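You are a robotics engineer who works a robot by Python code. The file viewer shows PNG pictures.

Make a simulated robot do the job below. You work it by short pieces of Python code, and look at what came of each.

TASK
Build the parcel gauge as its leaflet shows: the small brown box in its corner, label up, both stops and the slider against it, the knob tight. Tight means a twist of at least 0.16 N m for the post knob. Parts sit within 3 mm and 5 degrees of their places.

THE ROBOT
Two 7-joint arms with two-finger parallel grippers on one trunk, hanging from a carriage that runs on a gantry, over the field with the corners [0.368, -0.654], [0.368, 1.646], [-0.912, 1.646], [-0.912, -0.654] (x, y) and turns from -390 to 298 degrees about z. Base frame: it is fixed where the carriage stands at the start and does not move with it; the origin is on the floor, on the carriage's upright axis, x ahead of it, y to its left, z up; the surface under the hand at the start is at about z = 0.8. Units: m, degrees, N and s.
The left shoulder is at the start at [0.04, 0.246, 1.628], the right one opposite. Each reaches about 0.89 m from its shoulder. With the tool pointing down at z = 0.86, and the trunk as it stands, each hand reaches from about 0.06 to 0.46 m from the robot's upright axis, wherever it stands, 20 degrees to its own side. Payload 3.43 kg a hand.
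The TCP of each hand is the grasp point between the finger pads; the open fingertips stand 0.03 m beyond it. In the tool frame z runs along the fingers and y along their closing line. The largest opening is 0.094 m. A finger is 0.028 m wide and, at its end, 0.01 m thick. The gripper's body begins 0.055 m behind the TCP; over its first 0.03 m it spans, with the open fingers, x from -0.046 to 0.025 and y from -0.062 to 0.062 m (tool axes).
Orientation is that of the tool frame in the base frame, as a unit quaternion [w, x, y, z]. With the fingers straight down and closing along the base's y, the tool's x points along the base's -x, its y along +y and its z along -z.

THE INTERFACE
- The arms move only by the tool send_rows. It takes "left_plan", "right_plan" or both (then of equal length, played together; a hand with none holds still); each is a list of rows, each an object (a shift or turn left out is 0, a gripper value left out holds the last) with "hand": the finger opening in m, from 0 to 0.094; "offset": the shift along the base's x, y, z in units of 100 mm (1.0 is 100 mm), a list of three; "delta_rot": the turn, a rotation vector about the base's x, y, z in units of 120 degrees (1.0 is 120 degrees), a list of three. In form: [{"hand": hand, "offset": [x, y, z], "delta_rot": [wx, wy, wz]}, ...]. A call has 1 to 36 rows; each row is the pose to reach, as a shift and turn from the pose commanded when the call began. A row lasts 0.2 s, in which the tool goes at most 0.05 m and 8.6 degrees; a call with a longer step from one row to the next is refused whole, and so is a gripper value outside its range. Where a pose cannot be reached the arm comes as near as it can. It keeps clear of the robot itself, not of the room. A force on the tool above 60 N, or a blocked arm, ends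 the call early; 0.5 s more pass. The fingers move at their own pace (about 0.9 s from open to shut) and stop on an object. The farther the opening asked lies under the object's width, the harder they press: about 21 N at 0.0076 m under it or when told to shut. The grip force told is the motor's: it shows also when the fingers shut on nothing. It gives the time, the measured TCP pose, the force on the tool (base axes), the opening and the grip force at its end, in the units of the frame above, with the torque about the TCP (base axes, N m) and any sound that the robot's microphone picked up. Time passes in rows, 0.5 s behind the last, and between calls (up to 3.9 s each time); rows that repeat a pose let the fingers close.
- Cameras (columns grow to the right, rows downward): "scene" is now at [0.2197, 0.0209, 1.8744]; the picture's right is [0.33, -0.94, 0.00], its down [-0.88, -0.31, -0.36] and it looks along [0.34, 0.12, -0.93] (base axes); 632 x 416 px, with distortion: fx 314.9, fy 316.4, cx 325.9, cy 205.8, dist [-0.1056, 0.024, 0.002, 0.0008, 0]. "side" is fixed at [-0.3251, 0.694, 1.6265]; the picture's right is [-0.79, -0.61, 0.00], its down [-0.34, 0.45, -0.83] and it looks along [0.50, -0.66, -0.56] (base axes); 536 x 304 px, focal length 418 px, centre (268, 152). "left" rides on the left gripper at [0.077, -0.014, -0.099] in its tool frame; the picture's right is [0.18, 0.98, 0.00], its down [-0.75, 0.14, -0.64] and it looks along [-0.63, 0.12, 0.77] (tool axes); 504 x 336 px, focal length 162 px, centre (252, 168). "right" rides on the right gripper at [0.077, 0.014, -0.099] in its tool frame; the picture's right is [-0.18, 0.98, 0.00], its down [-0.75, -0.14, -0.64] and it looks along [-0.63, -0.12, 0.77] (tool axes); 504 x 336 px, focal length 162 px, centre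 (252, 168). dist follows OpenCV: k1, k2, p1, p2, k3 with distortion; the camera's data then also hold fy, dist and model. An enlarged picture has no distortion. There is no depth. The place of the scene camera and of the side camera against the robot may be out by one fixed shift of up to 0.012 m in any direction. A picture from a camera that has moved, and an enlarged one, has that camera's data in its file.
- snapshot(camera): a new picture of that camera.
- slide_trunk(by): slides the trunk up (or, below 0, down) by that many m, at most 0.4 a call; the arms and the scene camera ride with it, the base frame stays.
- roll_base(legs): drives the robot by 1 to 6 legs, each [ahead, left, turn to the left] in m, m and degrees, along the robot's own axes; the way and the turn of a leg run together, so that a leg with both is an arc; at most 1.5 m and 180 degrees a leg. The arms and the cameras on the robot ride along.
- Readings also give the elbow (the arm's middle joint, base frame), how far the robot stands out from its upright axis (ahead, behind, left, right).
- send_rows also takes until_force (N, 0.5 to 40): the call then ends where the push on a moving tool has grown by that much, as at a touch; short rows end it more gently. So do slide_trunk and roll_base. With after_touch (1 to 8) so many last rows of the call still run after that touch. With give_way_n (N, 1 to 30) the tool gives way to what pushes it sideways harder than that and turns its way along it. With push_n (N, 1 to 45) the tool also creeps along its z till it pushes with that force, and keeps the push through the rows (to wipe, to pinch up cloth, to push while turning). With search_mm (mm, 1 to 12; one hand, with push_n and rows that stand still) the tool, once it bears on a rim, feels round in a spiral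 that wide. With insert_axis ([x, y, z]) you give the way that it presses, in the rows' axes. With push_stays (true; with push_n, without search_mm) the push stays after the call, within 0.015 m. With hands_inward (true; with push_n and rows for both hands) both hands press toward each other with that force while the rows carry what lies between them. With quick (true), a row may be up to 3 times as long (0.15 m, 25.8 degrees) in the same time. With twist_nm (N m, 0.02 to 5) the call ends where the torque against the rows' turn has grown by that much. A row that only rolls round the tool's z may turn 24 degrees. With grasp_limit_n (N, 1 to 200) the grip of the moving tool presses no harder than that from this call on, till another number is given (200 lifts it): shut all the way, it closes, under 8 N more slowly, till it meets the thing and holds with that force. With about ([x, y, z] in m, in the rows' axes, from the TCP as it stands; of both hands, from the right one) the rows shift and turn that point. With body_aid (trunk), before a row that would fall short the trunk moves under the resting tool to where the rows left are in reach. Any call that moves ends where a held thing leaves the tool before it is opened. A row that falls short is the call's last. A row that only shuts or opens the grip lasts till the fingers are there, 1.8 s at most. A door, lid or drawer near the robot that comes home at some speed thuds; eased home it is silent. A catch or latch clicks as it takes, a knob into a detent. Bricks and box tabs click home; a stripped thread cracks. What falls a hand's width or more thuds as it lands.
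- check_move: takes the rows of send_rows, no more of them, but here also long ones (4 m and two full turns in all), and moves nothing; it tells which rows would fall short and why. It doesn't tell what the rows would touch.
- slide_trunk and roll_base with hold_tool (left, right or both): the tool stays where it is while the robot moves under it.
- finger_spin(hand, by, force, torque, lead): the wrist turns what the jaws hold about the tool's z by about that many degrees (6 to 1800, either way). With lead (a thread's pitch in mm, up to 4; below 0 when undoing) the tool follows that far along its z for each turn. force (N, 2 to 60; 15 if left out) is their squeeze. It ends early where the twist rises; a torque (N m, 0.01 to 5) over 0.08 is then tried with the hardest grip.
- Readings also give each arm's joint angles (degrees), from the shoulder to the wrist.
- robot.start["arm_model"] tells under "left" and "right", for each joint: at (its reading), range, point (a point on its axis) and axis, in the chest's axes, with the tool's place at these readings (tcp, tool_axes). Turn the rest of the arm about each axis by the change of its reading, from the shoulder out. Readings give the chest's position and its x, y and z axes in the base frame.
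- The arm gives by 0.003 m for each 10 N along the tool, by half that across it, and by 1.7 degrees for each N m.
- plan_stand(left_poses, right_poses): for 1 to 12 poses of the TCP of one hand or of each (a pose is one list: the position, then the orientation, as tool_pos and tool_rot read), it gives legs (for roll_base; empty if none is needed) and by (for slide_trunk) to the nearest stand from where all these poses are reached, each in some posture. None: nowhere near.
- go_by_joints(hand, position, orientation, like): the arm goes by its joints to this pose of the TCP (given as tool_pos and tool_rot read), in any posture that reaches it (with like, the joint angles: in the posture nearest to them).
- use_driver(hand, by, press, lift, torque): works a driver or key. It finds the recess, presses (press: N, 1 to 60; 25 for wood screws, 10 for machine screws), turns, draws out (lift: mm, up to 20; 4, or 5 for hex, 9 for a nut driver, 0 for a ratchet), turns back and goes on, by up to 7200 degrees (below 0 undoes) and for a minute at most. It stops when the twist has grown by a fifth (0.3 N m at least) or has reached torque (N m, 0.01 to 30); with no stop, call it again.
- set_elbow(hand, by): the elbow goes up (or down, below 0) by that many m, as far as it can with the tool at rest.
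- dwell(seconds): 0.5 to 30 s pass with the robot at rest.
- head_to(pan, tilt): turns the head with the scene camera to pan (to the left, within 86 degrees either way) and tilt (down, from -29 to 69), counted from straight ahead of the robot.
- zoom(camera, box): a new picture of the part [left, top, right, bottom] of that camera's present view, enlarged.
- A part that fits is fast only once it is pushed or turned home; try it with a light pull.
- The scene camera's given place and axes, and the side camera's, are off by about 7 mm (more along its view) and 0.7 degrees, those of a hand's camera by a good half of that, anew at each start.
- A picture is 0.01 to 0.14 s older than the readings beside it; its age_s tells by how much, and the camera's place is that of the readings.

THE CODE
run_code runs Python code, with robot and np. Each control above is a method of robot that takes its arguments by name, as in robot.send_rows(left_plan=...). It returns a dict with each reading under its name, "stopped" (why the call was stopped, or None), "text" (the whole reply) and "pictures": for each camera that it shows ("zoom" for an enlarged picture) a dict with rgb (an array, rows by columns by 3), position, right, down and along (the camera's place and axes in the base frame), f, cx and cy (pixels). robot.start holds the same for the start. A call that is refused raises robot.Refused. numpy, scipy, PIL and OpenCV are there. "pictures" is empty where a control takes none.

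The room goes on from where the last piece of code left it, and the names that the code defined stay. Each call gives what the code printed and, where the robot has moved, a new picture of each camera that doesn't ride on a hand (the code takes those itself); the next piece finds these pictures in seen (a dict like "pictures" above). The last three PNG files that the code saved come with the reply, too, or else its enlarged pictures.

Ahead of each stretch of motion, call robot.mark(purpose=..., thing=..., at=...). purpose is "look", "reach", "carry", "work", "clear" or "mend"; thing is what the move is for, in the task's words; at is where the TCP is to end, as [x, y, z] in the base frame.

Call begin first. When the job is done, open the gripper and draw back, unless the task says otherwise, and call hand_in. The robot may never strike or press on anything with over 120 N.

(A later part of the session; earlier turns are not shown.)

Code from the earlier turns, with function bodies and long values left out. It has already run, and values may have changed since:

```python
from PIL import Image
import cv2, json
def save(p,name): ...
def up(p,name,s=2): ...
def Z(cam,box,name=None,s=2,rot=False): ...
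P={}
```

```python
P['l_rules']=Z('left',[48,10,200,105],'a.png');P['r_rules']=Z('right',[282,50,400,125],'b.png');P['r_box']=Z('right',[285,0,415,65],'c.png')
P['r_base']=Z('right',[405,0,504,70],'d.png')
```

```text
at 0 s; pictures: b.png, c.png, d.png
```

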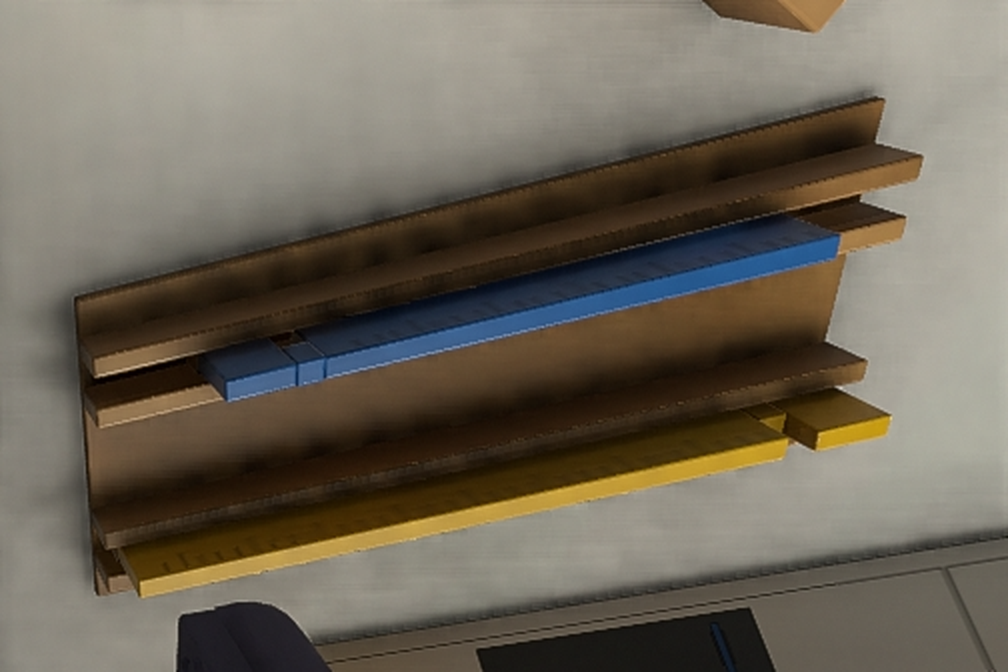

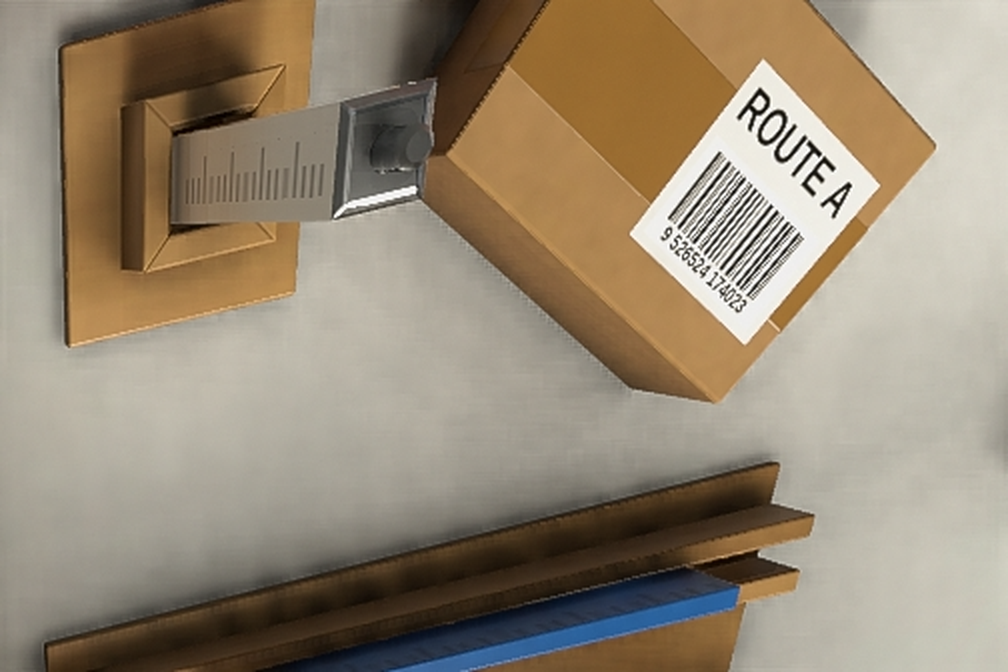

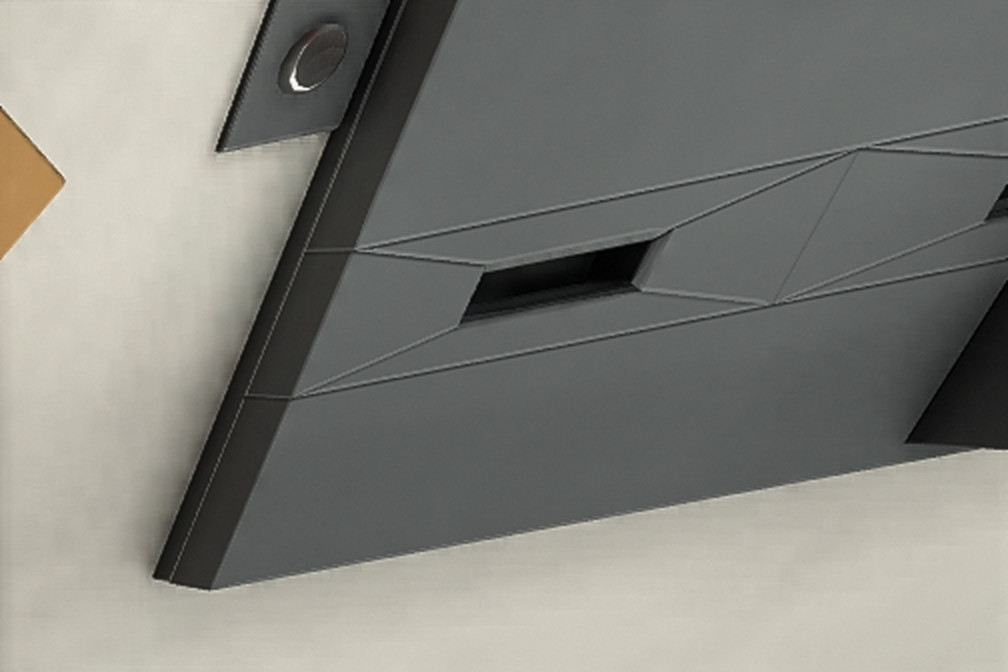

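View /workdir/runs/start0/a.png

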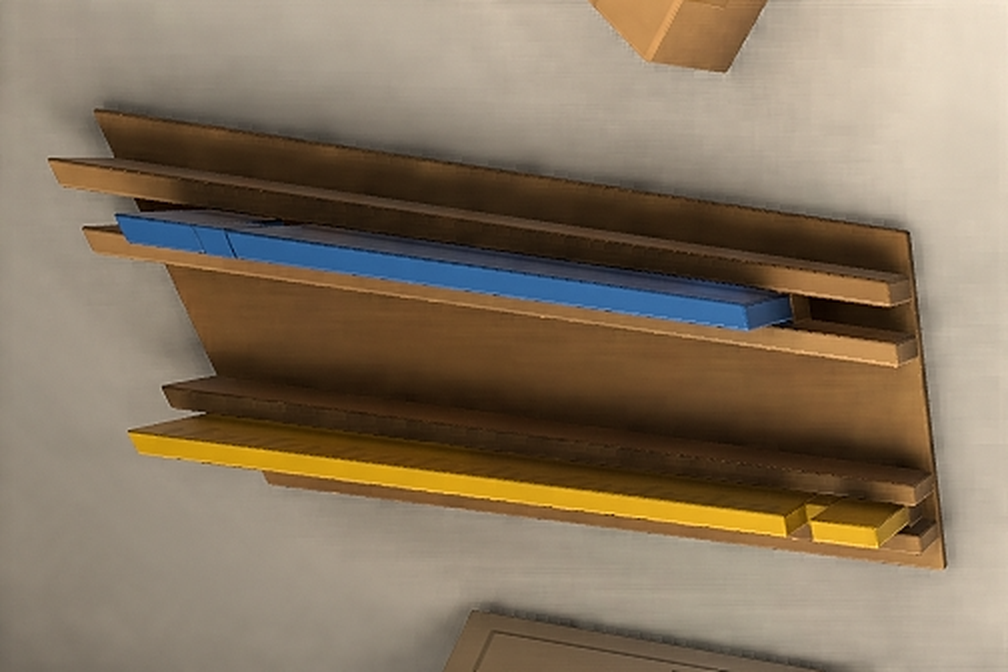

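```python
from scipy.spatial.transform import Rotation as R
from scipy.optimize import least_squares
np.set_printoptions(precision=4,suppress=True,linewidth=150)
OBS={
'B_FL':{'sd_base':(174,327),'l_base':(757,521)},
'B_FR':{'sd_base':(570,48),'sc_base':(1019,197),'l_base':(63,373),'r_base':(213,589)},
'B_NR':{'sd_base':(893,217),'sc_base':(860,696)},
'B_NL':{'sd_base':(507,546),'sc_base':(265,473)},
'S1':{'sd_base':(626,78),'sc_base':(990,285),'l_base':(72,227),'r_base':(294,398)},
'S2':{'sd_base':(664,99),'sc_base':(970,348),'l_base':(77,111),'r_base':(357,249)},
'S3':{'sd_base':(483,184),'sc_base':(758,204),'l_base':(383,297),'r_base':(775,303)},
'S4':{'sd_base':(521,207),'sc_base':(739,263),'l_base':(402,192),'r_base':(858,149)},
'S5':{'sd_base':(301,315),'l_base':(704,372)},
'S6':{'sd_base':(339,340),'l_base':(741,276)},
'S7':{'sd_base':(234,364),'l_base':(809,398)},
'S8':{'sd_base':(275,390),'l_base':(855,300)},
'S9':{'sd_base':(458,392),'sc_base':(449,325)},
'S10':{'sd_base':(591,473),'sc_base':(378,515)},
'S11':{'sd_base':(546,511),'sc_base':(317,488)},
'K1':{'sd_base':(341,160),'l_base':(514,470)},'K2':{'sd_base':(288,198),'l_base':(609,490)},'K3':{'sd_base':(339,228),'l_base':(651,372)},'K4':{'sd_base':(393,190),'l_base':(551,347)},
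'YLn':{'sd_rules':(207,424),'sc_rules':(262,172),'l_rules':(877,527),'r_rules':(890,416)},
'YLf':{'sd_rules':(196,417),'sc_rules':(268,155),'l_rules':(879,548),'r_rules':(888,434)},
'YRn':{'sd_rules':(609,129),'sc_rules':(1130,422),'l_rules':(128,431),'r_rules':(137,580)},
'YRf':{'sd_rules':(598,124),'sc_rules':(1133,400),'l_rules':(140,454),'r_rules':(141,597)},
'YN1':{'sc_rules':(343,175),'l_rules':(812,540),'r_rules':(816,449)},
'YN2':{'sc_rules':(376,185),'l_rules':(786,536),'r_rules':(785,457)},
'ULn':{'sd_rules':(394,436),'sc_rules':(323,419),'l_rules':(745,306),'r_rules':(839,235)},
'ULf':{'sd_rules':(382,430),'sc_rules':(328,397),'l_rules':(748,330),'r_rules':(836,254)},
'URn':{'sd_rules':(691,209),'sc_rules':(984,609),'l_rules':(116,214),'r_rules':(224,381)},
'URf':{'sd_rules':(679,204),'sc_rules':(986,587),'l_rules':(127,241),'r_rules':(227,401)},
'UN1':{'sc_rules':(875,555),'l_rules':(236,257),'r_rules':(326,377)},
'UN2':{'sc_rules':(906,564),'l_rules':(205,252),'r_rules':(298,385)},
'RkNL':{'sc_rules':(148,485),'l_rules':(910,232),'r_rules':(884,99)},
'RkNR':{'sc_rules':(1044,743),'l_rules':(95,111),'r_rules':(76,298),'sd_rules':(789,294)},
'RkFL':{'sc_rules':(232,120),'l_rules':(945,568),'sd_rules':(152,521)},
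'RkW':{'sc_rules':(1080,692),'l_rules':(49,158),'r_rules':(92,358),'sd_rules':(764,232)},
'Bx1':{'sc_post':(181,207),'sd_post':(229,506),'r_box':(937,146)},
'Bx2':{'sc_post':(376,76),'sd_post':(196,418),'r_box':(717,403),'l_rules':(650,61)},
'Bx3':{'sc_post':(636,462),'sd_post':(458,382),'r_box':(443,155)},
'Bx4':{'sc_post':(440,601),'sd_post':(494,465)},
'Bx1b':{'sd_post':(232,595),'sc_post':(157,224)},
'Bx4b':{'sd_post':(494,555),'sc_post':(402,602)},
'Bx2b':{'r_box':(631,388),'l_rules':(727,72)},
'stud':{'sc_post':(1003,555),'sd_post':(552,85),'r_box':(418,145)},
'H1':{'sc_post':(705,397),'r_box':(296,292)},'H2':{'sc_post':(956,484),'r_box':(68,346)},'H3':{'sc_post':(905,745),'sd_post':(649,396),'r_box':(62,47)},'H4':{'sc_post':(647,656),'sd_post':(564,468)},
'HC1':{'sc_post':(780,471),'sd_post':(489,356),'r_box':(277,238)},'HC4':{'sc_post':(750,616),'sd_post':(555,386),'r_box':(285,64)},'HC3':{'sc_post':(890,662),'sd_post':(603,347),'r_box':(146,100)},
'PT1':{'sc_post':(951,505),'sd_post':(522,119),'r_box':(423,197)},'PT2':{'sc_post':(1027,531),'r_box':(333,219)},'PT3':{'sc_post':(1013,610),'sd_post':(581,115),'r_box':(340,102)},'PT4':{'sc_post':(936,585),'sd_post':(557,131),'r_box':(437,78)},
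'A1':{'sc_stops':(167,170),'sd_stops':(303,283)},'A2':{'sc_stops':(214,187),'sd_stops':(334,258)},'A3':{'sc_stops':(152,387),'sd_stops':(494,338)},'A4':{'sc_stops':(104,369),'sd_stops':(462,366)},
'C1':{'sc_stops':(572,387),'sd_stops':(615,85)},'C2':{'sc_stops':(624,393),'sd_stops':(637,60)},'C3':{'sc_stops':(604,613),'sd_stops':(812,113)},'C4':{'sc_stops':(553,606),'sd_stops':(793,140)},
'C1b':{'sc_stops':(540,382),'sd_stops':(611,240)},'C4b':{'sc_stops':(520,586),'sd_stops':(783,296)},
'O1':{'sc_stops':(975,464),'sd_post':(710,394)},'O2':{'sc_stops':(1096,438),'sd_post':(713,347)},'O3':{'sc_stops':(1136,562),'sd_post':(795,349)},'O4':{'sc_stops':(1026,592),'sd_post':(795,396)},
'OT':{'sc_stops':(802,631),'sd_stops':(883,125)},
'knob':{'sc_base':(483,747),'sd_base':(821,443)},
}
def camof(k): return k.split('_')[0]
def axes(p): return np.array([p['right'],p['down'],p['along']]).T
def orth(M):
    U,_,Vt=np.linalg.svd(M); return U@Vt
CAL={c:np.zeros(6) for c in ['sc','sd','l','r']}   # shift and turn in camera axes
def pose(k,cal=None):
    p=P[k]; c=(cal or CAL)[camof(k)]; A=orth(axes(p))
    return np.array(p['position'])+A@c[:3], A@R.from_rotvec(c[3:]).as_matrix()
def proj(k,X,cal=None):
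    o,A=pose(k,cal); p=P[k]; v=(np.atleast_2d(X)-o)@A
    return np.squeeze(2*np.c_[p['f']*v[:,0]/v[:,2]+p['cx'],p['f']*v[:,1]/v[:,2]+p['cy']])
def ray(k,uv,cal=None):
    o,A=pose(k,cal); p=P[k]; d=A@np.array([(uv[0]/2-p['cx'])/p['f'],(uv[1]/2-p['cy'])/p['f'],1]); return o,d/np.linalg.norm(d)
def onz(k,uv,z):
    o,d=ray(k,uv); return o+d*(z-o[2])/d[2]
def tri(ob):
    M=np.zeros((3,3));b=np.zeros(3)
    for k,uv in ob.items():
        o,d=ray(k,uv); Q=np.eye(3)-np.outer(d,d); M+=Q; b+=Q@o
    return np.linalg.solve(M,b)
names=list(OBS); X0=np.array([tri(OBS[n]) for n in names])
FLAT=[['B_FL','B_FR','B_NR','B_NL']+['S%d'%i for i in range(1,12)],['Bx1','Bx2','Bx3','Bx4'],['Bx1b','Bx2b','Bx4b','C1b','C4b'],['A1','A2','A3','A4','C1','C2','C3','C4'],['RkNL','RkNR','RkFL']]
cams=['sc','sd','l','r']
def res(x):
    cal={c:x[6*i:6*i+6] for i,c in enumerate(cams)}; X=x[24:].reshape(-1,3); out=[]
    pz={k:pose(k,cal) for k in P}
    for n,Xi in zip(names,X):
        for k,uv in OBS[n].items():
            o,A=pz[k];p=P[k];v=(Xi-o)@A
            out+=[(2*(p['f']*v[0]/v[2]+p['cx'])-uv[0])/1.5,(2*(p['f']*v[1]/v[2]+p['cy'])-uv[1])/1.5]
    for c in cams:
        s=(0.007,np.radians(.5)) if c in('sc','sd') else (0.0025,np.radians(.3))
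        out+=list(cal[c][:3]/s[0])+list(cal[c][3:]/s[1])
    for g in FLAT:
        z=np.array([X[names.index(n),2] for n in g]); out+=list((z-z.mean())/0.0003)
    return np.array(out)
sol=least_squares(res,np.r_[np.zeros(24),X0.ravel()],loss='soft_l1',x_scale=0.001)
for i,c in enumerate(cams): CAL[c]=sol.x[6*i:6*i+6]; print(c,CAL[c][:3]*1000,np.degrees(CAL[c][3:]))
W=dict(zip(names,sol.x[24:].reshape(-1,3)))
for n in names: print(n,W[n],np.round([np.linalg.norm(proj(k,W[n])-uv) for k,uv in OBS[n].items()],1))
```

```text
sc [-6.2875  2.9714  2.8665] [ 0.0531  0.5302 -0.2165]
sd [-1.9487  1.6717 -2.2382] [-0.0947  0.0075 -0.0079]
l [-1.5021  0.8644  0.2481] [ 0.0173 -0.1091  0.2595]
r [ 0.0955 -0.4064 -0.5101] [-0.1343  0.4881 -0.4584]
B_FL [0.4338 0.2147 0.8156] [0.3 0.3]
B_FR [ 0.4334 -0.01    0.8156] [0.8 0.7 0.7 0.3]
B_NR [ 0.2488 -0.0098  0.8156] [0.6 0.4]
B_NL [0.249  0.2152 0.8156] [1.2 1.2]
S1 [ 0.3988 -0.0095  0.8156] [0.4 0.4 0.4 0.3]
S2 [ 0.3746 -0.0095  0.8157] [2.9 0.7 0.3 0.6]
S3 [0.3986 0.08   0.8157] [2.  1.5 0.3 1.1]
S4 [0.3752 0.0796 0.8157] [0.8 1.3 1.4 0.3]
S5 [0.399  0.1795 0.8156] [0.4 0.3]
S6 [0.3758 0.1797 0.8157] [2.2 0.9]
S7 [0.3994 0.2139 0.8156] [0.4 0.2]
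S8 [0.3749 0.2145 0.8158] [1.7 0.5]
S9 [0.3191 0.1718 0.8157] [0.6 0.6]
S10 [0.2491 0.1712 0.8157] [0.4 0.3]
S11 [0.25   0.195  0.8156] [1.4 1.2]
K1 [0.4302 0.1252 0.8432] [0.2 0.2]
K2 [0.4301 0.1545 0.8432] [0.7 0.5]
K3 [0.4003 0.1545 0.8433] [1.2 0.7]
K4 [0.3999 0.1252 0.8431] [0.4 0.2]
YLn [ 0.4881 -0.0791  0.843 ] [0.4 2.  2.6 0.2]
YLf [ 0.4925 -0.0788  0.8439] [1.2 1.5 1.2 0.8]
YRn [ 0.499  -0.2791  0.8433] [0.9 1.1 0.9 1. ]
YRf [ 0.5041 -0.2784  0.8438] [1.7 0.4 1.2 0.5]
YN1 [ 0.4936 -0.0968  0.8445] [1.3 2.1 1.4]
YN2 [ 0.4941 -0.1046  0.8443] [1.  0.8 0.3]
ULn [ 0.4391 -0.1072  0.8436] [1.5 0.7 0.2 0.4]
ULf [ 0.4439 -0.1068  0.8442] [0.3 0.3 1.5 2.5]
URn [ 0.4475 -0.2569  0.8436] [0.6 1.  1.  0.8]
URf [ 0.4524 -0.2562  0.8442] [1.3 1.3 0.8 0.7]
UN1 [ 0.451  -0.2309  0.8445] [0.9 1.  0.6]
UN2 [ 0.4514 -0.238   0.8446] [0.9 0.2 0.8]
RkNL [ 0.42   -0.0781  0.8012] [1.3 3.2 0.7]
RkNR [ 0.4322 -0.2878  0.8013] [0.8 0.  3.5 0.9]
RkFL [ 0.5092 -0.0731  0.8012] [0.5 1.  0.3]
RkW [ 0.4421 -0.2873  0.8214] [0.5 0.8 0.8 1. ]
Bx1 [ 0.3513 -0.0887  0.8392] [0.5 1.1 0.5]
Bx2 [ 0.3947 -0.1231  0.839 ] [0.6 1.7 1.  1.7]
Bx3 [ 0.3328 -0.2012  0.8389] [1.8 1.  1.7]
Bx4 [ 0.2898 -0.1669  0.8391] [0.8 2. ]
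Bx1b [ 0.3512 -0.0891  0.7984] [0.6 0.3]
Bx4b [ 0.2894 -0.1664  0.7984] [0.6 0.2]
Bx2b [ 0.3945 -0.1231  0.7982] [1.2 1.3]
stud [ 0.3275 -0.2505  0.9475] [1.  1.  0.4]
H1 [ 0.3559 -0.2205  0.8034] [0. 0.]
H2 [ 0.3569 -0.2805  0.8023] [0.7 0.7]
H3 [ 0.2978 -0.2816  0.8026] [1.4 1.8 0.6]
H4 [ 0.2967 -0.2216  0.8029] [0.2 0.4]
HC1 [ 0.3424 -0.2346  0.8284] [1.5 0.6 0.8]
HC4 [ 0.3108 -0.2355  0.8275] [1.4 2.1 0.6]
HC3 [ 0.3115 -0.2672  0.8281] [1.2 1.1 0.7]
PT1 [ 0.3352 -0.2428  0.9333] [0. 0. 0.]
PT2 [ 0.3355 -0.2585  0.9335] [0.2 0.1]
PT3 [ 0.3198 -0.2591  0.9331] [0.5 0.7 0.2]
PT4 [ 0.3194 -0.2432  0.9337] [1.3 0.6 0.5]
A1 [ 0.2593 -0.0314  0.8536] [1.3 1.5]
A2 [ 0.2594 -0.0448  0.8535] [1.2 1.2]
A3 [ 0.2062 -0.0444  0.8536] [0.6 0.6]
A4 [ 0.2062 -0.0307  0.8536] [0.9 0.9]
C1 [ 0.2436 -0.1513  0.8536] [0.5 0.7]
C2 [ 0.2464 -0.1649  0.8535] [2.1 2.5]
C3 [ 0.1936 -0.174   0.8536] [0.3 0.3]
C4 [ 0.1908 -0.1608  0.8536] [0.5 0.6]
C1b [ 0.2434 -0.1519  0.7984] [0.2 0.4]
C4b [ 0.1911 -0.161   0.7984] [0.2 0.3]
O1 [ 0.2622 -0.2656  0.8275] [1.  2.6]
O2 [ 0.2799 -0.2963  0.8249] [0.3 0.5]
O3 [ 0.2531 -0.313   0.8261] [0.3 0.5]
O4 [ 0.236  -0.2862  0.8264] [0. 0.]
OT [ 0.2064 -0.2362  0.8055] [0.1 0.1]
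knob [0.1899 0.1078 0.8171] [0.3 0.4]
at 0 s; pictures: none, as the robot has not moved
```

```python
zp=0.8156
for k,L in [('l_base',[(176,173),(302,202),(292,244),(173,217)]),('l_base',[(510,251),(623,279),(612,319),(501,294)]),('r_base',[(484,264),(674,229),(640,289),(456,327)]),('sc_base',[(391,359),(414,367),(379,457),(355,448)]),('sc_base',[(826,246),(912,279),(904,304),(819,270)]),('sd_base',[(476,423),(544,463),(527,477),(459,437)])]:
    Q=np.array([onz(k,u,zp) for u in L]); print(k,Q[:,:2].round(4).tolist(),Q.mean(0))
Q=np.array([onz('l_base',u,0.8432) for u in [(560,372),(627,389),(598,463),(536,449)]]);print(Q,Q.mean(0))
Z('scene',[352,168,386,196],'a.png');Z('scene',[385,178,419,206],'b.png');Z('scene',[382,220,418,252],'c.png')
```

```text
l_base [[0.3823, 0.0177], [0.3821, 0.0527], [0.3915, 0.0517], [0.3916, 0.018]] [0.3869 0.035  0.8156]
l_base [[0.382, 0.1126], [0.3823, 0.1466], [0.3916, 0.1471], [0.3918, 0.1133]] [0.3869 0.1299 0.8156]
r_base [[0.3816, 0.0173], [0.3822, 0.0519], [0.3915, 0.0513], [0.3917, 0.0175]] [0.3867 0.0345 0.8156]
sc_base [[0.301, 0.1873], [0.3011, 0.1784], [0.2677, 0.1785], [0.2677, 0.1877]] [0.2844 0.183  0.8156]
sc_base [[0.3921, 0.0517], [0.3913, 0.018], [0.3817, 0.0179], [0.383, 0.0513]] [0.387  0.0347 0.8156]
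sd_base [[0.3018, 0.179], [0.2668, 0.1781], [0.2669, 0.187], [0.3017, 0.1881]] [0.2843 0.183  0.8156]
[[0.405  0.1297 0.8432]
 [0.4054 0.1497 0.8432]
 [0.4241 0.1487 0.8432]
 [0.4239 0.1296 0.8432]] [0.4146 0.1394 0.8432]
at 0 s; pictures: a.png, b.png, c.png
```

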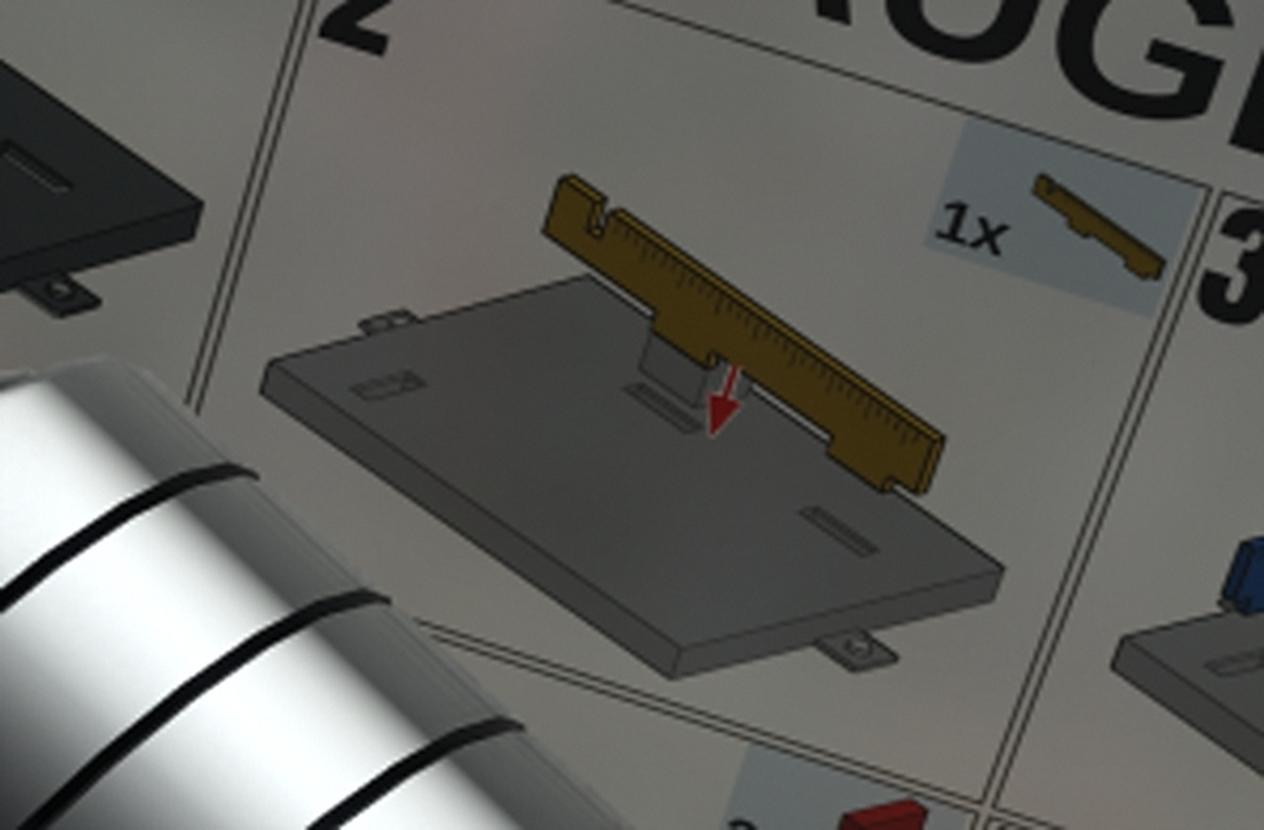

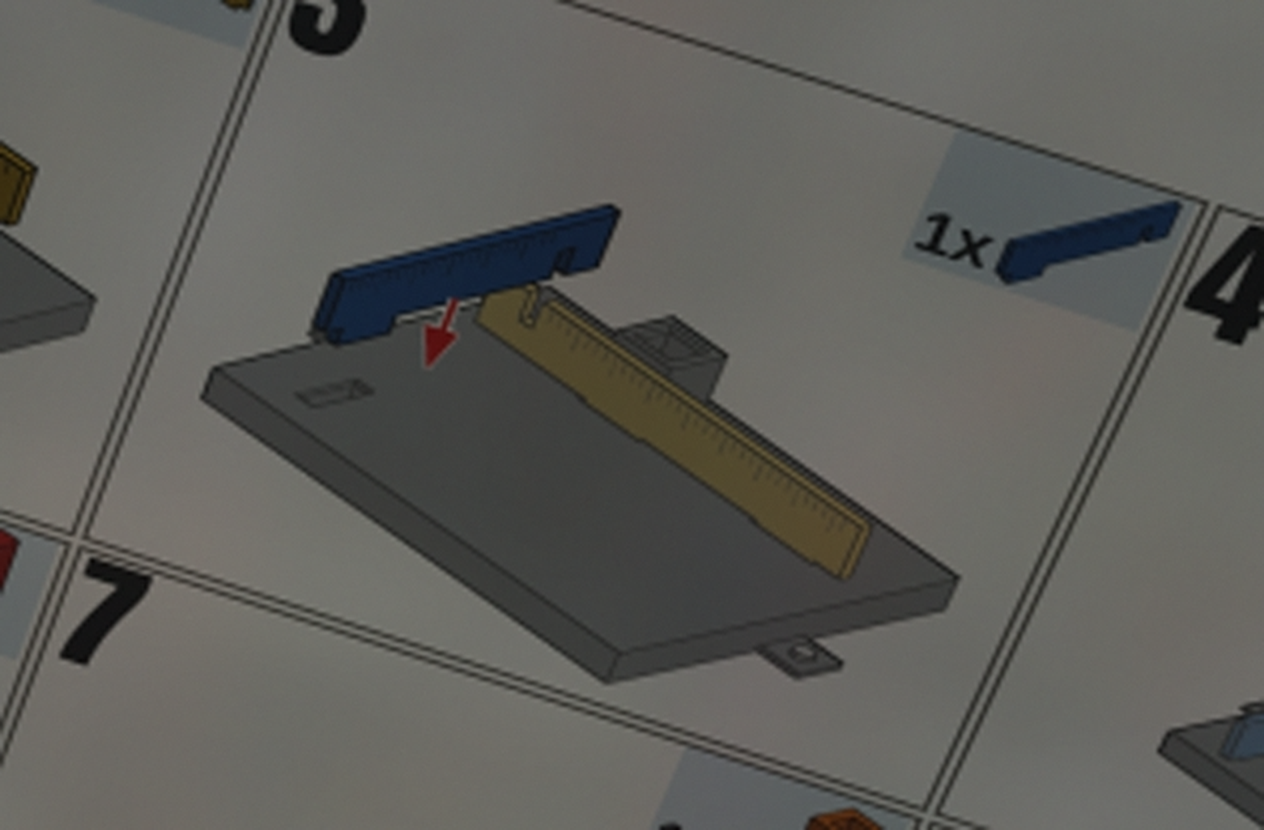

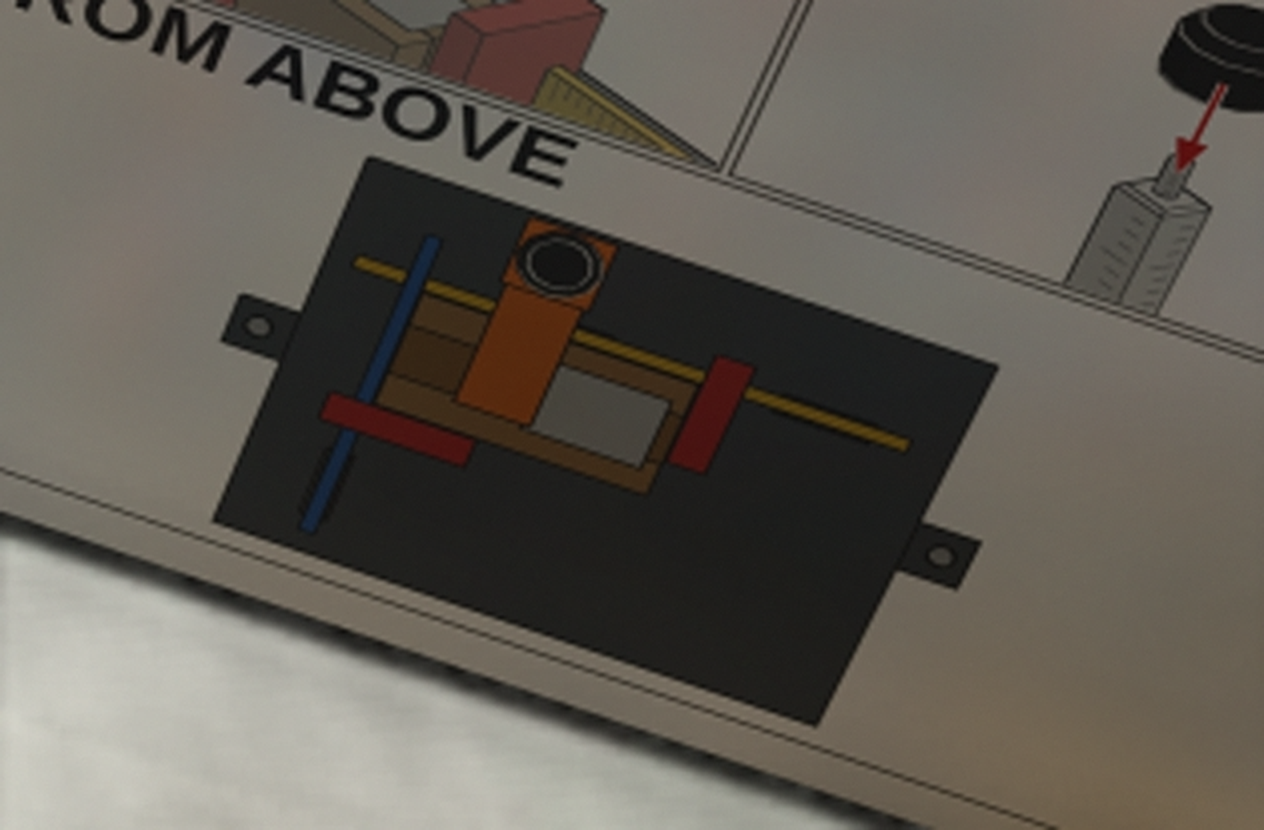

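```python
P['sd_lg']=Z('side',[135,15,245,135],'a.png');P['sd_rg']=Z('side',[260,0,350,70],'b.png');P['r_f']=Z('right',[110,110,400,270],'c.png')
R0=R.from_quat([0,1,0,0])
def rot(psi,tilt=0): return R.from_euler('z',psi,degrees=True)*R0*R.from_euler('y',tilt,degrees=True)
def q(r): x=r.as_quat(); return [float(x[3]),float(x[0]),float(x[1]),float(x[2])]
poses=[([0.497,-0.187,0.855],-86.8),([0.387,0.097,0.857],-90),([0.446,-0.18,0.855],-86.8),([0.335,0.183,0.857],0),([0.3275,-0.251,0.93],0),([0.415,0.14,1.02],0),([0.342,-0.145,0.86],51.6),([0.357,0.11,0.87],-90),([0.2186,-0.1625,0.87],10),([0.375,0.074,0.89],180),([0.258,-0.29,0.84],-60),([0.415,0.14,0.9],0)]
r=robot.plan_stand(right_poses=[p+q(rot(a)) for p,a in poses]); print(r['text'])
for k,u in [('sc_rules',(918,176)),('l_rules',(475,609))]: print(onz(k,u,0.7984))
H=cv2.getPerspectiveTransform(np.float32([(369,157),(999,368),(817,726),(213,520)]),np.float32([(0.4336,0.2149),(0.4336,-0.0099),(0.2489,-0.0099),(0.2489,0.2149)]))
print(cv2.perspectiveTransform(np.float32([[(355,262),(909,446),(434,236),(308,532),(719,356),(754,368),(705,474),(669,463),(331,393),(475,440),(464,467),(320,418),(647,493),(457,401),(529,426),(530,219),(617,246),(559,265)]]),H)[0])
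```

```text
legs: [[0.075, 0.15, 0.0]]
by: -0.2
[ 0.552  -0.2321  0.7984]
[ 0.5522 -0.2333  0.7984]
[[0.3862 0.205 ]
 [0.3873 0.0055]
 [0.409  0.1836]
 [0.2583 0.1822]
 [0.3986 0.0775]
 [0.3985 0.0649]
 [0.345  0.0643]
 [0.3445 0.0772]
 [0.3248 0.1945]
 [0.3256 0.1418]
 [0.3119 0.1414]
 [0.3119 0.1945]
 [0.3279 0.0796]
 [0.3402 0.1531]
 [0.3399 0.1267]
 [0.4302 0.1559]
 [0.4311 0.1251]
 [0.4146 0.1404]]
at 0 s; pictures: scene, side, a.png, b.png, c.png
```

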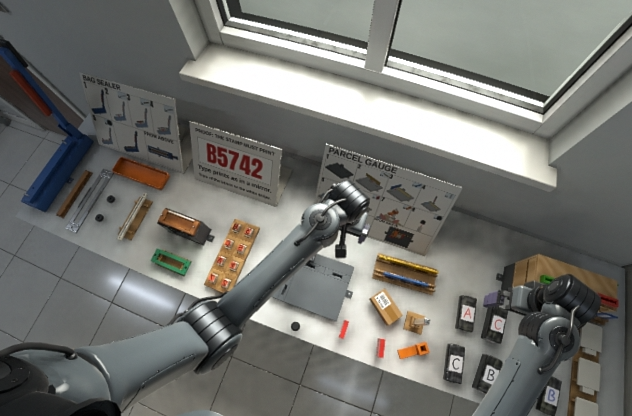

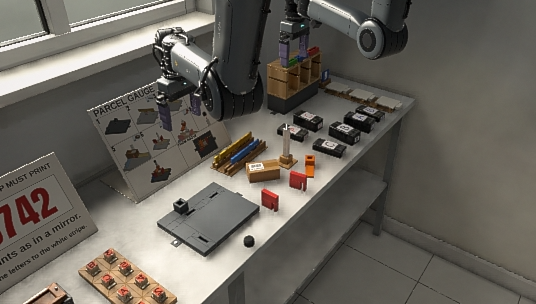

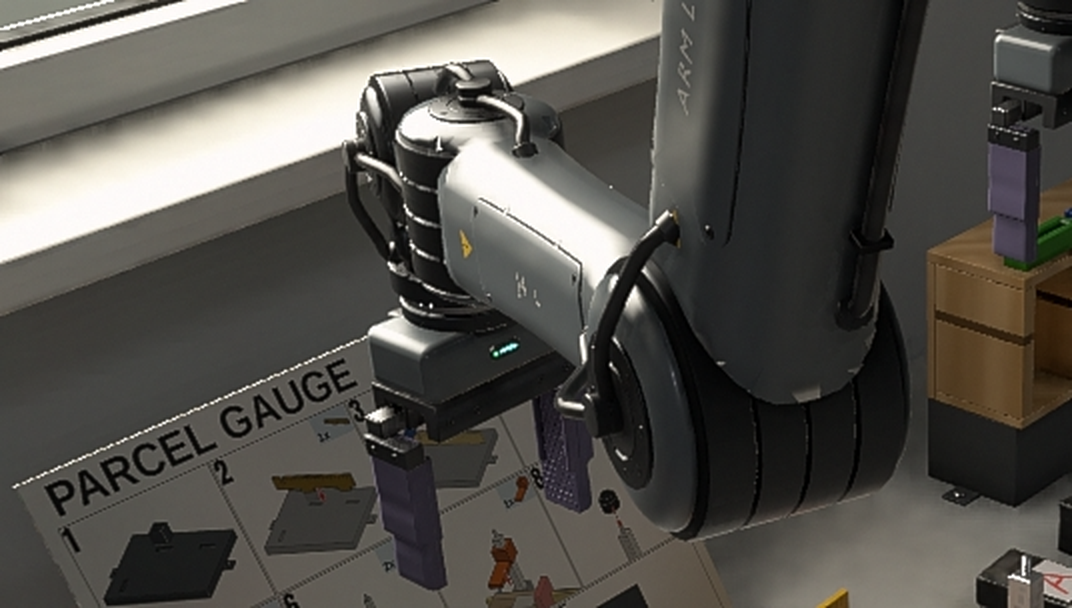

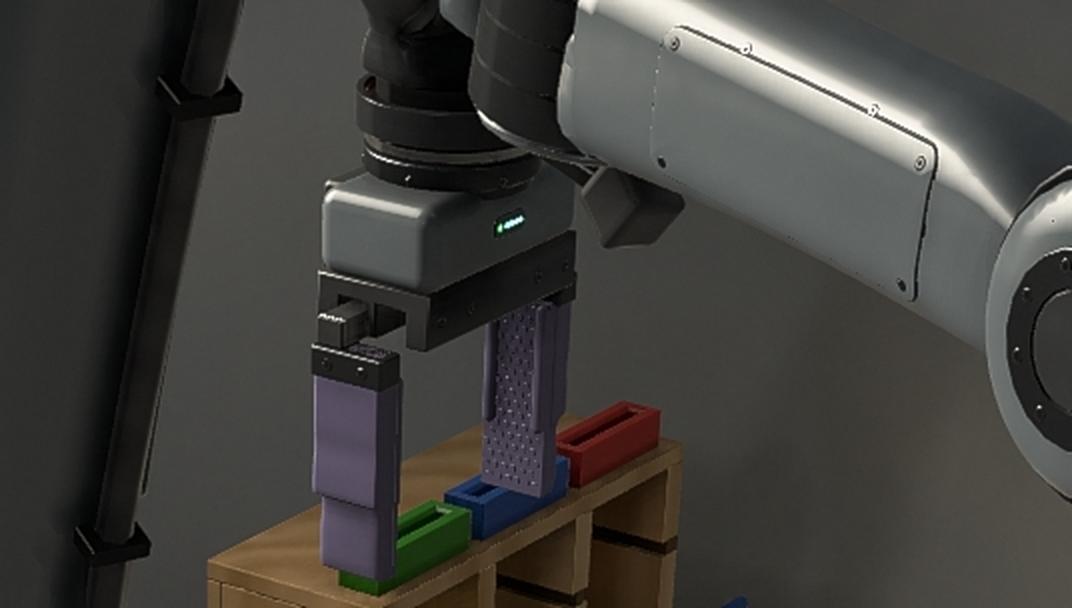

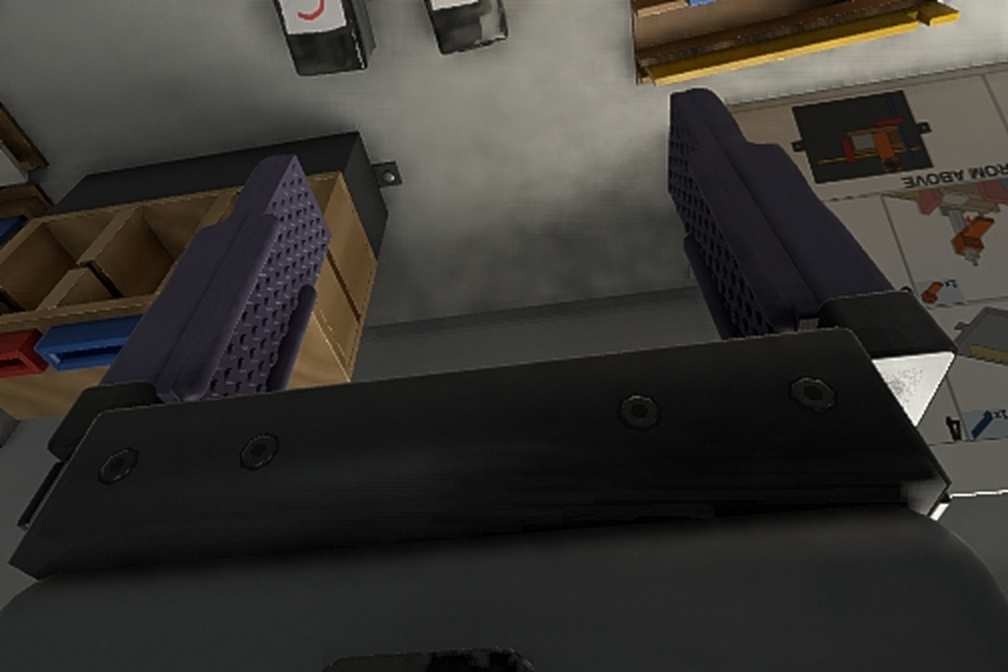

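```python
AM=robot.start['arm_model']
def fk(side,qd,allp=False):
    m=AM[side]; Rr=np.eye(3); t=np.zeros(3); pts=[]
    for i in range(7):
        a=np.array(m['axis'][i]);a=a/np.linalg.norm(a); p=np.array(m['point'][i]); pts.append(Rr@p+t)
        Ri=R.from_rotvec(a*np.radians(qd[i]-m['at'][i])).as_matrix()
        t=Rr@(p-Ri@p)+t; Rr=Rr@Ri
    X=Rr@np.array(m['tcp'])+t; A=Rr@np.array(m['tool_axes']).T
    return (X,A,pts) if allp else (X,A)
def ik(side,pos,r,stand,q0=None):
    m=AM[side]; rg=np.array(m['range']); Rz=R.from_euler('z',stand[3],degrees=True)
    p=Rz.inv().apply(np.array(pos)-np.array([stand[0],stand[1],1.6285+stand[2]])); A=(Rz.inv()*r).as_matrix()
    mid=rg.mean(1); half=(rg[:,1]-rg[:,0])/2
    def f(qd):
        X,B=fk(side,qd); return np.r_[(X-p)*1000,R.from_matrix(orth(B@A.T)).as_rotvec()*300,0.5*((qd-mid)/half)**4]
    best=None
    for j7 in (-120,0,120):
        s=np.array(m['at'] if q0 is None else q0,float); s[6]=j7
        so=least_squares(f,s,bounds=(rg[:,0],rg[:,1]),max_nfev=60)
        if best is None or so.cost<best.cost: best=so
    return best.x,np.linalg.norm(best.fun[:6]),np.min(np.minimum(best.x-rg[:,0],rg[:,1]-best.x))
poses2=poses+[([0.19,0.108,0.835],0),([0.233,-0.038,0.885],0),([0.322,0.168,0.888],-90),([0.415,0.14,0.99],0)]
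for st in [(0,0,-0.2,0),(0,0.15,-0.2,0),(0.05,0.18,-0.15,0),(0,0.1,-0.18,20)]:
    print(st)
    for p,a in poses2:
        x,e,mg=ik('right',p,rot(a),st); print('  ',p,a,x.round(0),round(e,1),round(mg))
```

```text
(0, 0, -0.2, 0)
   [0.497, -0.187, 0.855] -86.8 [ 13.  -0.  -6.  73. -12. -85. 105.] 0.0 23
   [0.387, 0.097, 0.857] -90 [ 12. -13. -44.  66.  10. -84. 125.] 0.0 10
   [0.446, -0.18, 0.855] -86.8 [  3.  -1. -10.  84.   2. -87.  94.] 0.0 22
   [0.335, 0.183, 0.857] 0 [ 21. -19. -53.  53. -31. -78.  86.] 0.0 4
   [0.3275, -0.251, 0.93] 0 [-16.   7.  -9. 116.  28. -99. -16.] 0.0 16
   [0.415, 0.14, 1.02] 0 [  22.  -18.  -50.   78.   23. -106.   29.] 0.0 5
   [0.342, -0.145, 0.86] 51.6 [-11.   4. -22. 100.  20. -88. -49.] 0.0 27
   [0.357, 0.11, 0.87] -90 [  9. -13. -49.  71.  18. -87. 123.] 0.0 10
   [0.2186, -0.1625, 0.87] 10 [-29.  14. -28. 117.  29. -84.  -8.] 0.0 27
   [0.375, 0.074, 0.89] 180 [  12.   -9.  -36.   75.  -41.  -90. -102.] 0.0 14
   [0.258, -0.29, 0.84] -60 [-24.   2.  15. 106. -50. -80.  97.] 0.0 25
   [0.415, 0.14, 0.9] 0 [ 26. -18. -40.  54. -43. -83.  86.] 0.0 5
   [0.19, 0.108, 0.835] 0 [  1.   1. -66.  85. -14. -85.  79.] 0.0 24
   [0.233, -0.038, 0.885] 0 [-11.  15. -51. 110.  16. -92.  36.] 0.0 23
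   [0.322, 0.168, 0.888] -90 [ 10. -17. -57.  68.  19. -88. 130.] 0.0 6
   [0.415, 0.14, 0.99] 0 [  20.  -18.  -47.   74.   17. -102.   33.] 0.0 5
(0, 0.15, -0.2, 0)
   [0.497, -0.187, 0.855] -86.8 [ 15.   7.  12.  69. -33. -84. 106.] 0.0 30
   [0.387, 0.097, 0.857] -90 [  1.  -2. -33.  86.  24. -88.  99.] 0.0 21
   [0.446, -0.18, 0.855] -86.8 [  5.   3.  16.  81. -33. -87. 104.] 0.0 26
   [0.335, 0.183, 0.857] 0 [  5.  -2. -39.  83. -36. -87.  74.] 0.0 21
   [0.3275, -0.251, 0.93] 0 [ -12.    3.   16.  110.   33. -101.  -48.] 0.0 14
   [0.415, 0.14, 1.02] 0 [  12.   -2.  -38.  101.   15. -113.   24.] 0.0 2
   [0.342, -0.145, 0.86] 51.6 [-13.  -2.   3. 101.  31. -88. -85.] 0.0 21
   [0.357, 0.11, 0.87] -90 [ -0.   1. -40.  91.  33. -90.  96.] 0.0 24
   [0.2186, -0.1625, 0.87] 10 [-28. -10.  28. 115. -53. -83.  14.] 0.0 13
   [0.375, 0.074, 0.89] 180 [  -1.   -3.  -16.   94.  -43.  -94. -121.] 0.0 20
   [0.258, -0.29, 0.84] -60 [-12.  -6.  46.  98. -44. -84.  58.] 0.0 17
   [0.415, 0.14, 0.9] 0 [  8.  -4. -35.  85.  12. -94.  23.] 0.0 19
   [0.19, 0.108, 0.835] 0 [-10.  19. -49. 103. -34. -82.  85.] 0.0 33
   [0.233, -0.038, 0.885] 0 [-28.  12. -25. 118.  39. -87. -11.] 0.0 26
   [0.322, 0.168, 0.888] -90 [  2.   1. -52.  92.  37. -94. 105.] 0.0 21
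   [0.415, 0.14, 0.99] 0 [  11.   -2.  -39.   97.   18. -108.   21.] 0.0 7
(0.05, 0.18, -0.15, 0)
   [0.497, -0.187, 0.855] -86.8 [  8.  10.  13.  68. -33. -76. 105.] 0.0 33
   [0.387, 0.097, 0.857] -90 [ -7.   2. -29.  87.  12. -80. 107.] 0.0 25
   [0.446, -0.18, 0.855] -86.8 [ -1.   5.  17.  80. -26. -79.  95.] 0.0 28
   [0.335, 0.183, 0.857] 0 [  3.   7. -46.  84. -35. -78.  81.] 0.0 30
   [0.3275, -0.251, 0.93] 0 [-12.  -4.  25. 104.  48. -92. -72.] 0.0 19
   [0.415, 0.14, 1.02] 0 [   2.    3.  -38.  106.   14. -106.   24.] 0.0 9
   [0.342, -0.145, 0.86] 51.6 [-18.   9.  14.  95. -50. -74. -13.] 0.0 32
   [0.357, 0.11, 0.87] -90 [-10.   3. -35.  92.  25. -82. 100.] 0.0 26
   [0.2186, -0.1625, 0.87] 10 [-38.  11.  17. 108. -49. -65.  30.] 0.0 28
   [0.375, 0.074, 0.89] 180 [  -5.    7.  -21.   93.  -51.  -84. -107.] 0.0 30
   [0.258, -0.29, 0.84] -60 [-20.   3.  42.  89. -49. -69.  66.] 0.0 26
   [0.415, 0.14, 0.9] 0 [  3.   1. -27.  85. -43. -86.  70.] 0.0 24
   [0.19, 0.108, 0.835] 0 [-12.  26. -59. 100.  -7. -72.  69.] 0.0 43
   [0.233, -0.038, 0.885] 0 [-35.  20. -11. 114. -34. -73.  54.] 0.0 30
   [0.322, 0.168, 0.888] -90 [ -7.   3. -49.  93.  38. -84. 101.] 0.0 26
   [0.415, 0.14, 0.99] 0 [   1.    3.  -38.  102.   17. -102.   22.] 0.0 13
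(0, 0.1, -0.18, 20)
   [0.497, -0.187, 0.855] -86.8 [ -1.   3.  33.  84. -33. -84. 107.] 0.0 26
   [0.387, 0.097, 0.857] -90 [ -7.  -0. -23.  92.  31. -85. 102.] 0.0 23
   [0.446, -0.18, 0.855] -86.8 [ -8.  -1.  35.  92. -39. -84. 112.] 0.0 22
   [0.335, 0.183, 0.857] 0 [  2.   4. -31.  86. -40. -84.  91.] 0.0 27
   [0.3275, -0.251, 0.93] 0 [-22.  -7.  30. 116.  55. -96. -66.] 0.0 16
   [0.415, 0.14, 1.02] 0 [   4.    3.  -27.  109.   13. -111.   35.] 0.0 4
   [0.342, -0.145, 0.86] 51.6 [-24.  -1.  28. 106. -57. -78.  -1.] 0.0 22
   [0.357, 0.11, 0.87] -90 [ -8.   2. -30.  95.  39. -87. 101.] 0.0 25
   [0.2186, -0.1625, 0.87] 10 [-49.   8.  17. 119. -45. -64.  47.] 0.0 17
   [0.375, 0.074, 0.89] 180 [ -10.    1.   -7.  100.  -43.  -90. -110.] 0.0 24
   [0.258, -0.29, 0.84] -60 [-28.  -8.  56. 101. -59. -69.  83.] 0.0 15
   [0.415, 0.14, 0.9] 0 [  0.   1. -26.  92.  19. -92.  27.] 0.0 23
   [0.19, 0.108, 0.835] 0 [-13.  21. -51. 103. -11. -78.  84.] 0.0 37
   [0.233, -0.038, 0.885] 0 [-38.  17.  -8. 120. -38. -77.  75.] 0.0 24
   [0.322, 0.168, 0.888] -90 [ -3.   3. -44.  94.  44. -90. 110.] 0.0 25
   [0.415, 0.14, 0.99] 0 [   3.    4.  -27.  105.   15. -106.   33.] 0.0 9
at 0 s; pictures: none, as the robot has not moved
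```

```python
S={}
def upd(r,show=True):
    for k,v in r.items():
        if k not in('pictures','text'): S[k]=v
    if show:
        print('stopped:',r.get('stopped'),'| t',r.get('time_s'))
        for l in r['text'].split('\n'):
            if not l.startswith(('left_','right_','time_s','trunk travel','stands out','chest axes','head pan','robot x','chest pos')) and l.strip(): print('  >',l)
        rr=cur('right')[1]; 
        print('  R pos',np.array(S['right_tool_pos']),'psi/tilt',yawtilt(rr),'F',S['right_contact_force'],'T',S['right_torque'],'w',S['right_grip_width'],'g',S['right_grasp_force'],'q',S['right_joint angles'])
    return r
def cur(h):
    w=S[h+'_tool_rot']; return np.array(S[h+'_tool_pos'],float),R.from_quat([w[1],w[2],w[3],w[0]])
def yawtilt(rr): return (rr*R0.inv()).as_euler('ZYX',degrees=True).round(2)
def plan(h,wps,v=0.04,w=7.5,blend=0.03,n=None,hold=0):
    """wps: (pos, turn about z in deg from now, grip). Corners are rounded, ends eased."""
    p0,r0=cur(h); g0=GR[h]
    K=[np.r_[p0,0,g0]]
    for p,a,g in wps: K.append(np.r_[p,a,K[-1][4] if g is None else g])
    K=np.array(K); d=np.diff(K,axis=0)
    L=np.maximum(np.maximum(np.linalg.norm(d[:,:3],axis=1)/v,np.abs(d[:,3])/w),1e-3); s=np.r_[0,np.cumsum(L)]
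    u=np.linspace(0,s[-1],1001); D=np.array([np.interp(u,s,K[:,j]) for j in range(5)]).T
    m=int(min(300,blend/v/s[-1]*1000))
    if m>0 and len(K)>2:
        E=np.r_[2*D[0]-D[m:0:-1],D,2*D[-1]-D[-2:-m-2:-1]]; ker=np.ones(2*m+1)/(2*m+1)
        D=np.array([np.convolve(E[:,j],ker,'valid') for j in range(5)]).T
    N=n or int(np.ceil(s[-1]))+2
    sp=np.ones(N)
    if N>=5: sp[0]=sp[-1]=0.35; sp[1]=sp[-2]=0.75
    elif N>=3: sp[0]=sp[-1]=0.6
    f=np.cumsum(sp)/sp.sum()
    out=np.array([np.interp(f*s[-1],u,D[:,j]) for j in range(5)]).T
    return p0,r0,np.r_[out,np.repeat(out[-1:],hold,0)],f
def rows_of(h,wps,level=True,**k):
    p0,r0,O,f=plan(h,wps,**k); f=np.r_[f,np.ones(len(O)-len(f))]
    y0=yawtilt(r0)[0]; fix=(rot(y0)*r0.inv()).as_rotvec() if level else np.zeros(3)
    rows=[]
    for o,fi in zip(O,f):
        rv=(R.from_euler('z',o[3],degrees=True)*R.from_rotvec(fix*fi)).as_rotvec()
        rows.append({'hand':float(np.clip(o[4],0,0.094)),'offset':[float(x) for x in (o[:3]-p0)*10],'delta_rot':[float(x) for x in np.degrees(rv)/120]})
    return rows
def turn_to(psi,h='right',sign=0):
    d=(psi-yawtilt(cur(h)[1])[0]+180)%360-180
    if sign>0 and d<-5: d+=360
    if sign<0 and d>5: d-=360
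    return d
GR={'left':0.094,'right':0.094}
def send(rows,**k):
    r=upd(robot.send_rows(right_plan=rows,**k)); GR['right']=rows[-1].get('hand',GR['right']); return r
upd(robot.start,False)
robot.mark(purpose='reach',thing='yellow rule',at=[0.4963,-0.187,0.855])
r=upd(robot.roll_base(legs=[[0.04,0.16,0]])); print(r['chest position'],r['robot x, y, heading'],r['chest axes'])
r=upd(robot.slide_trunk(by=-0.14)); print(r['chest position'],r['left_tool_pos'])
YL=(W['YLn']+W['YLf'])/2; YR=(W['YRn']+W['YRf'])/2; ey=(YR-YL)/np.linalg.norm(YR-YL); G=YL+ey*0.108; ang=np.degrees(np.arctan2(ey[1],ey[0])); print(G,ang)
rr=rows_of('right',[([G[0],G[1],0.96],turn_to(ang)*0.9,0.04),([G[0],G[1],0.905],turn_to(ang),0.032)],level=False)
rl=rows_of('left',[([0.34,0.43,1.02],-30,None)],n=len(rr),level=False)
print(len(rr)); print(robot.check_move(right_plan=rr,left_plan=rl)['text'])
```

```text
stopped: None | t 1.7
  R pos [ 0.4358 -0.2207  1.1354] psi/tilt [ 0.11 -0.    0.23] F [1.5, 0.2, -0.1] T [0.03, 0.03, -0.03] w 0.0939 g 0.1 q [-1.8, -0.6, 20.3, 102.7, 0.4, -100.8, -20.7]
[0.0405, 0.1589, 1.6279] [0.0425, 0.1605, -0.1] [[1.0, -0.0009, 0.0], [0.0009, 1.0, 0.0001], [0.0, -0.0001, 1.0]]
stopped: None | t 4.0
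  R pos [ 0.4361 -0.2201  0.9962] psi/tilt [ 0.11 -0.    0.23] F [0.6, 0.2, -0.2] T [0.03, 0.04, 0.0] w 0.0939 g 0.0 q [-1.8, -0.6, 20.3, 102.8, 0.5, -100.9, -20.8]
[0.0383, 0.1592, 1.4887] [0.4993, 0.2172, 0.9439]
[ 0.4964 -0.1868  0.8435] -86.78047502936968
14
left hand would fall short: row 10, 11, 12, 13, 14 (row 10: the arm would meet the robot's body; short by 0.015 m and 2.0 degrees; another posture of the arm reaches the last pose; with body_aid the robot looks for a place from which the rows are in reach)
at 4 s; pictures: scene, side
```

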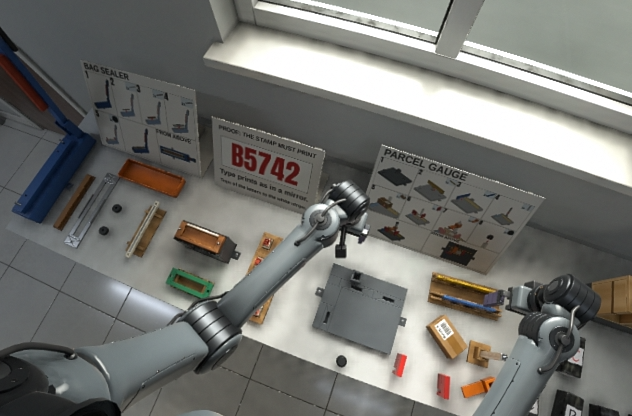

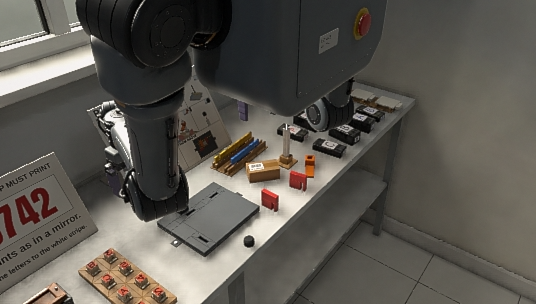

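```python
for tgt,a in [([0.42,0.44,0.98],-30),([0.40,0.46,0.97],-30),([0.38,0.46,0.96],-35),([0.42,0.48,1.0],-35)]:
    rl=rows_of('left',[(tgt,a,None)],n=len(rr),level=False); print(tgt,robot.check_move(right_plan=rr,left_plan=rl)['text'])
P['sc_2base']=Z('scene',[305,258,415,372],'a.png');P['l_2']=Z('left',[0,0,260,170],'b.png');P['r_2']=Z('right',[130,0,430,200],'c.png')
def overlay(k,pts,name,s=2):
    im=Image.fromarray(P[k]['rgb']); im=np.array(im.resize((im.width*2,im.height*2),Image.LANCZOS))
    for X in pts:
        u=proj(k,X)
        if np.all(np.abs(u)<3000): cv2.drawMarker(im,(int(round(u[0])),int(round(u[1]))),(0,255,0),cv2.MARKER_CROSS,9,1)
    Image.fromarray(im).save(name)
for k,n in [('sc_2base','a.png'),('l_2','b.png'),('r_2','c.png')]: overlay(k,W.values(),n)
```

```text
[0.42, 0.44, 0.98] every row is in reach
[0.4, 0.46, 0.97] every row is in reach
[0.38, 0.46, 0.96] every row is in reach
[0.42, 0.48, 1.0] every row is in reach
at 4 s; pictures: scene, side, a.png, b.png, c.png
```

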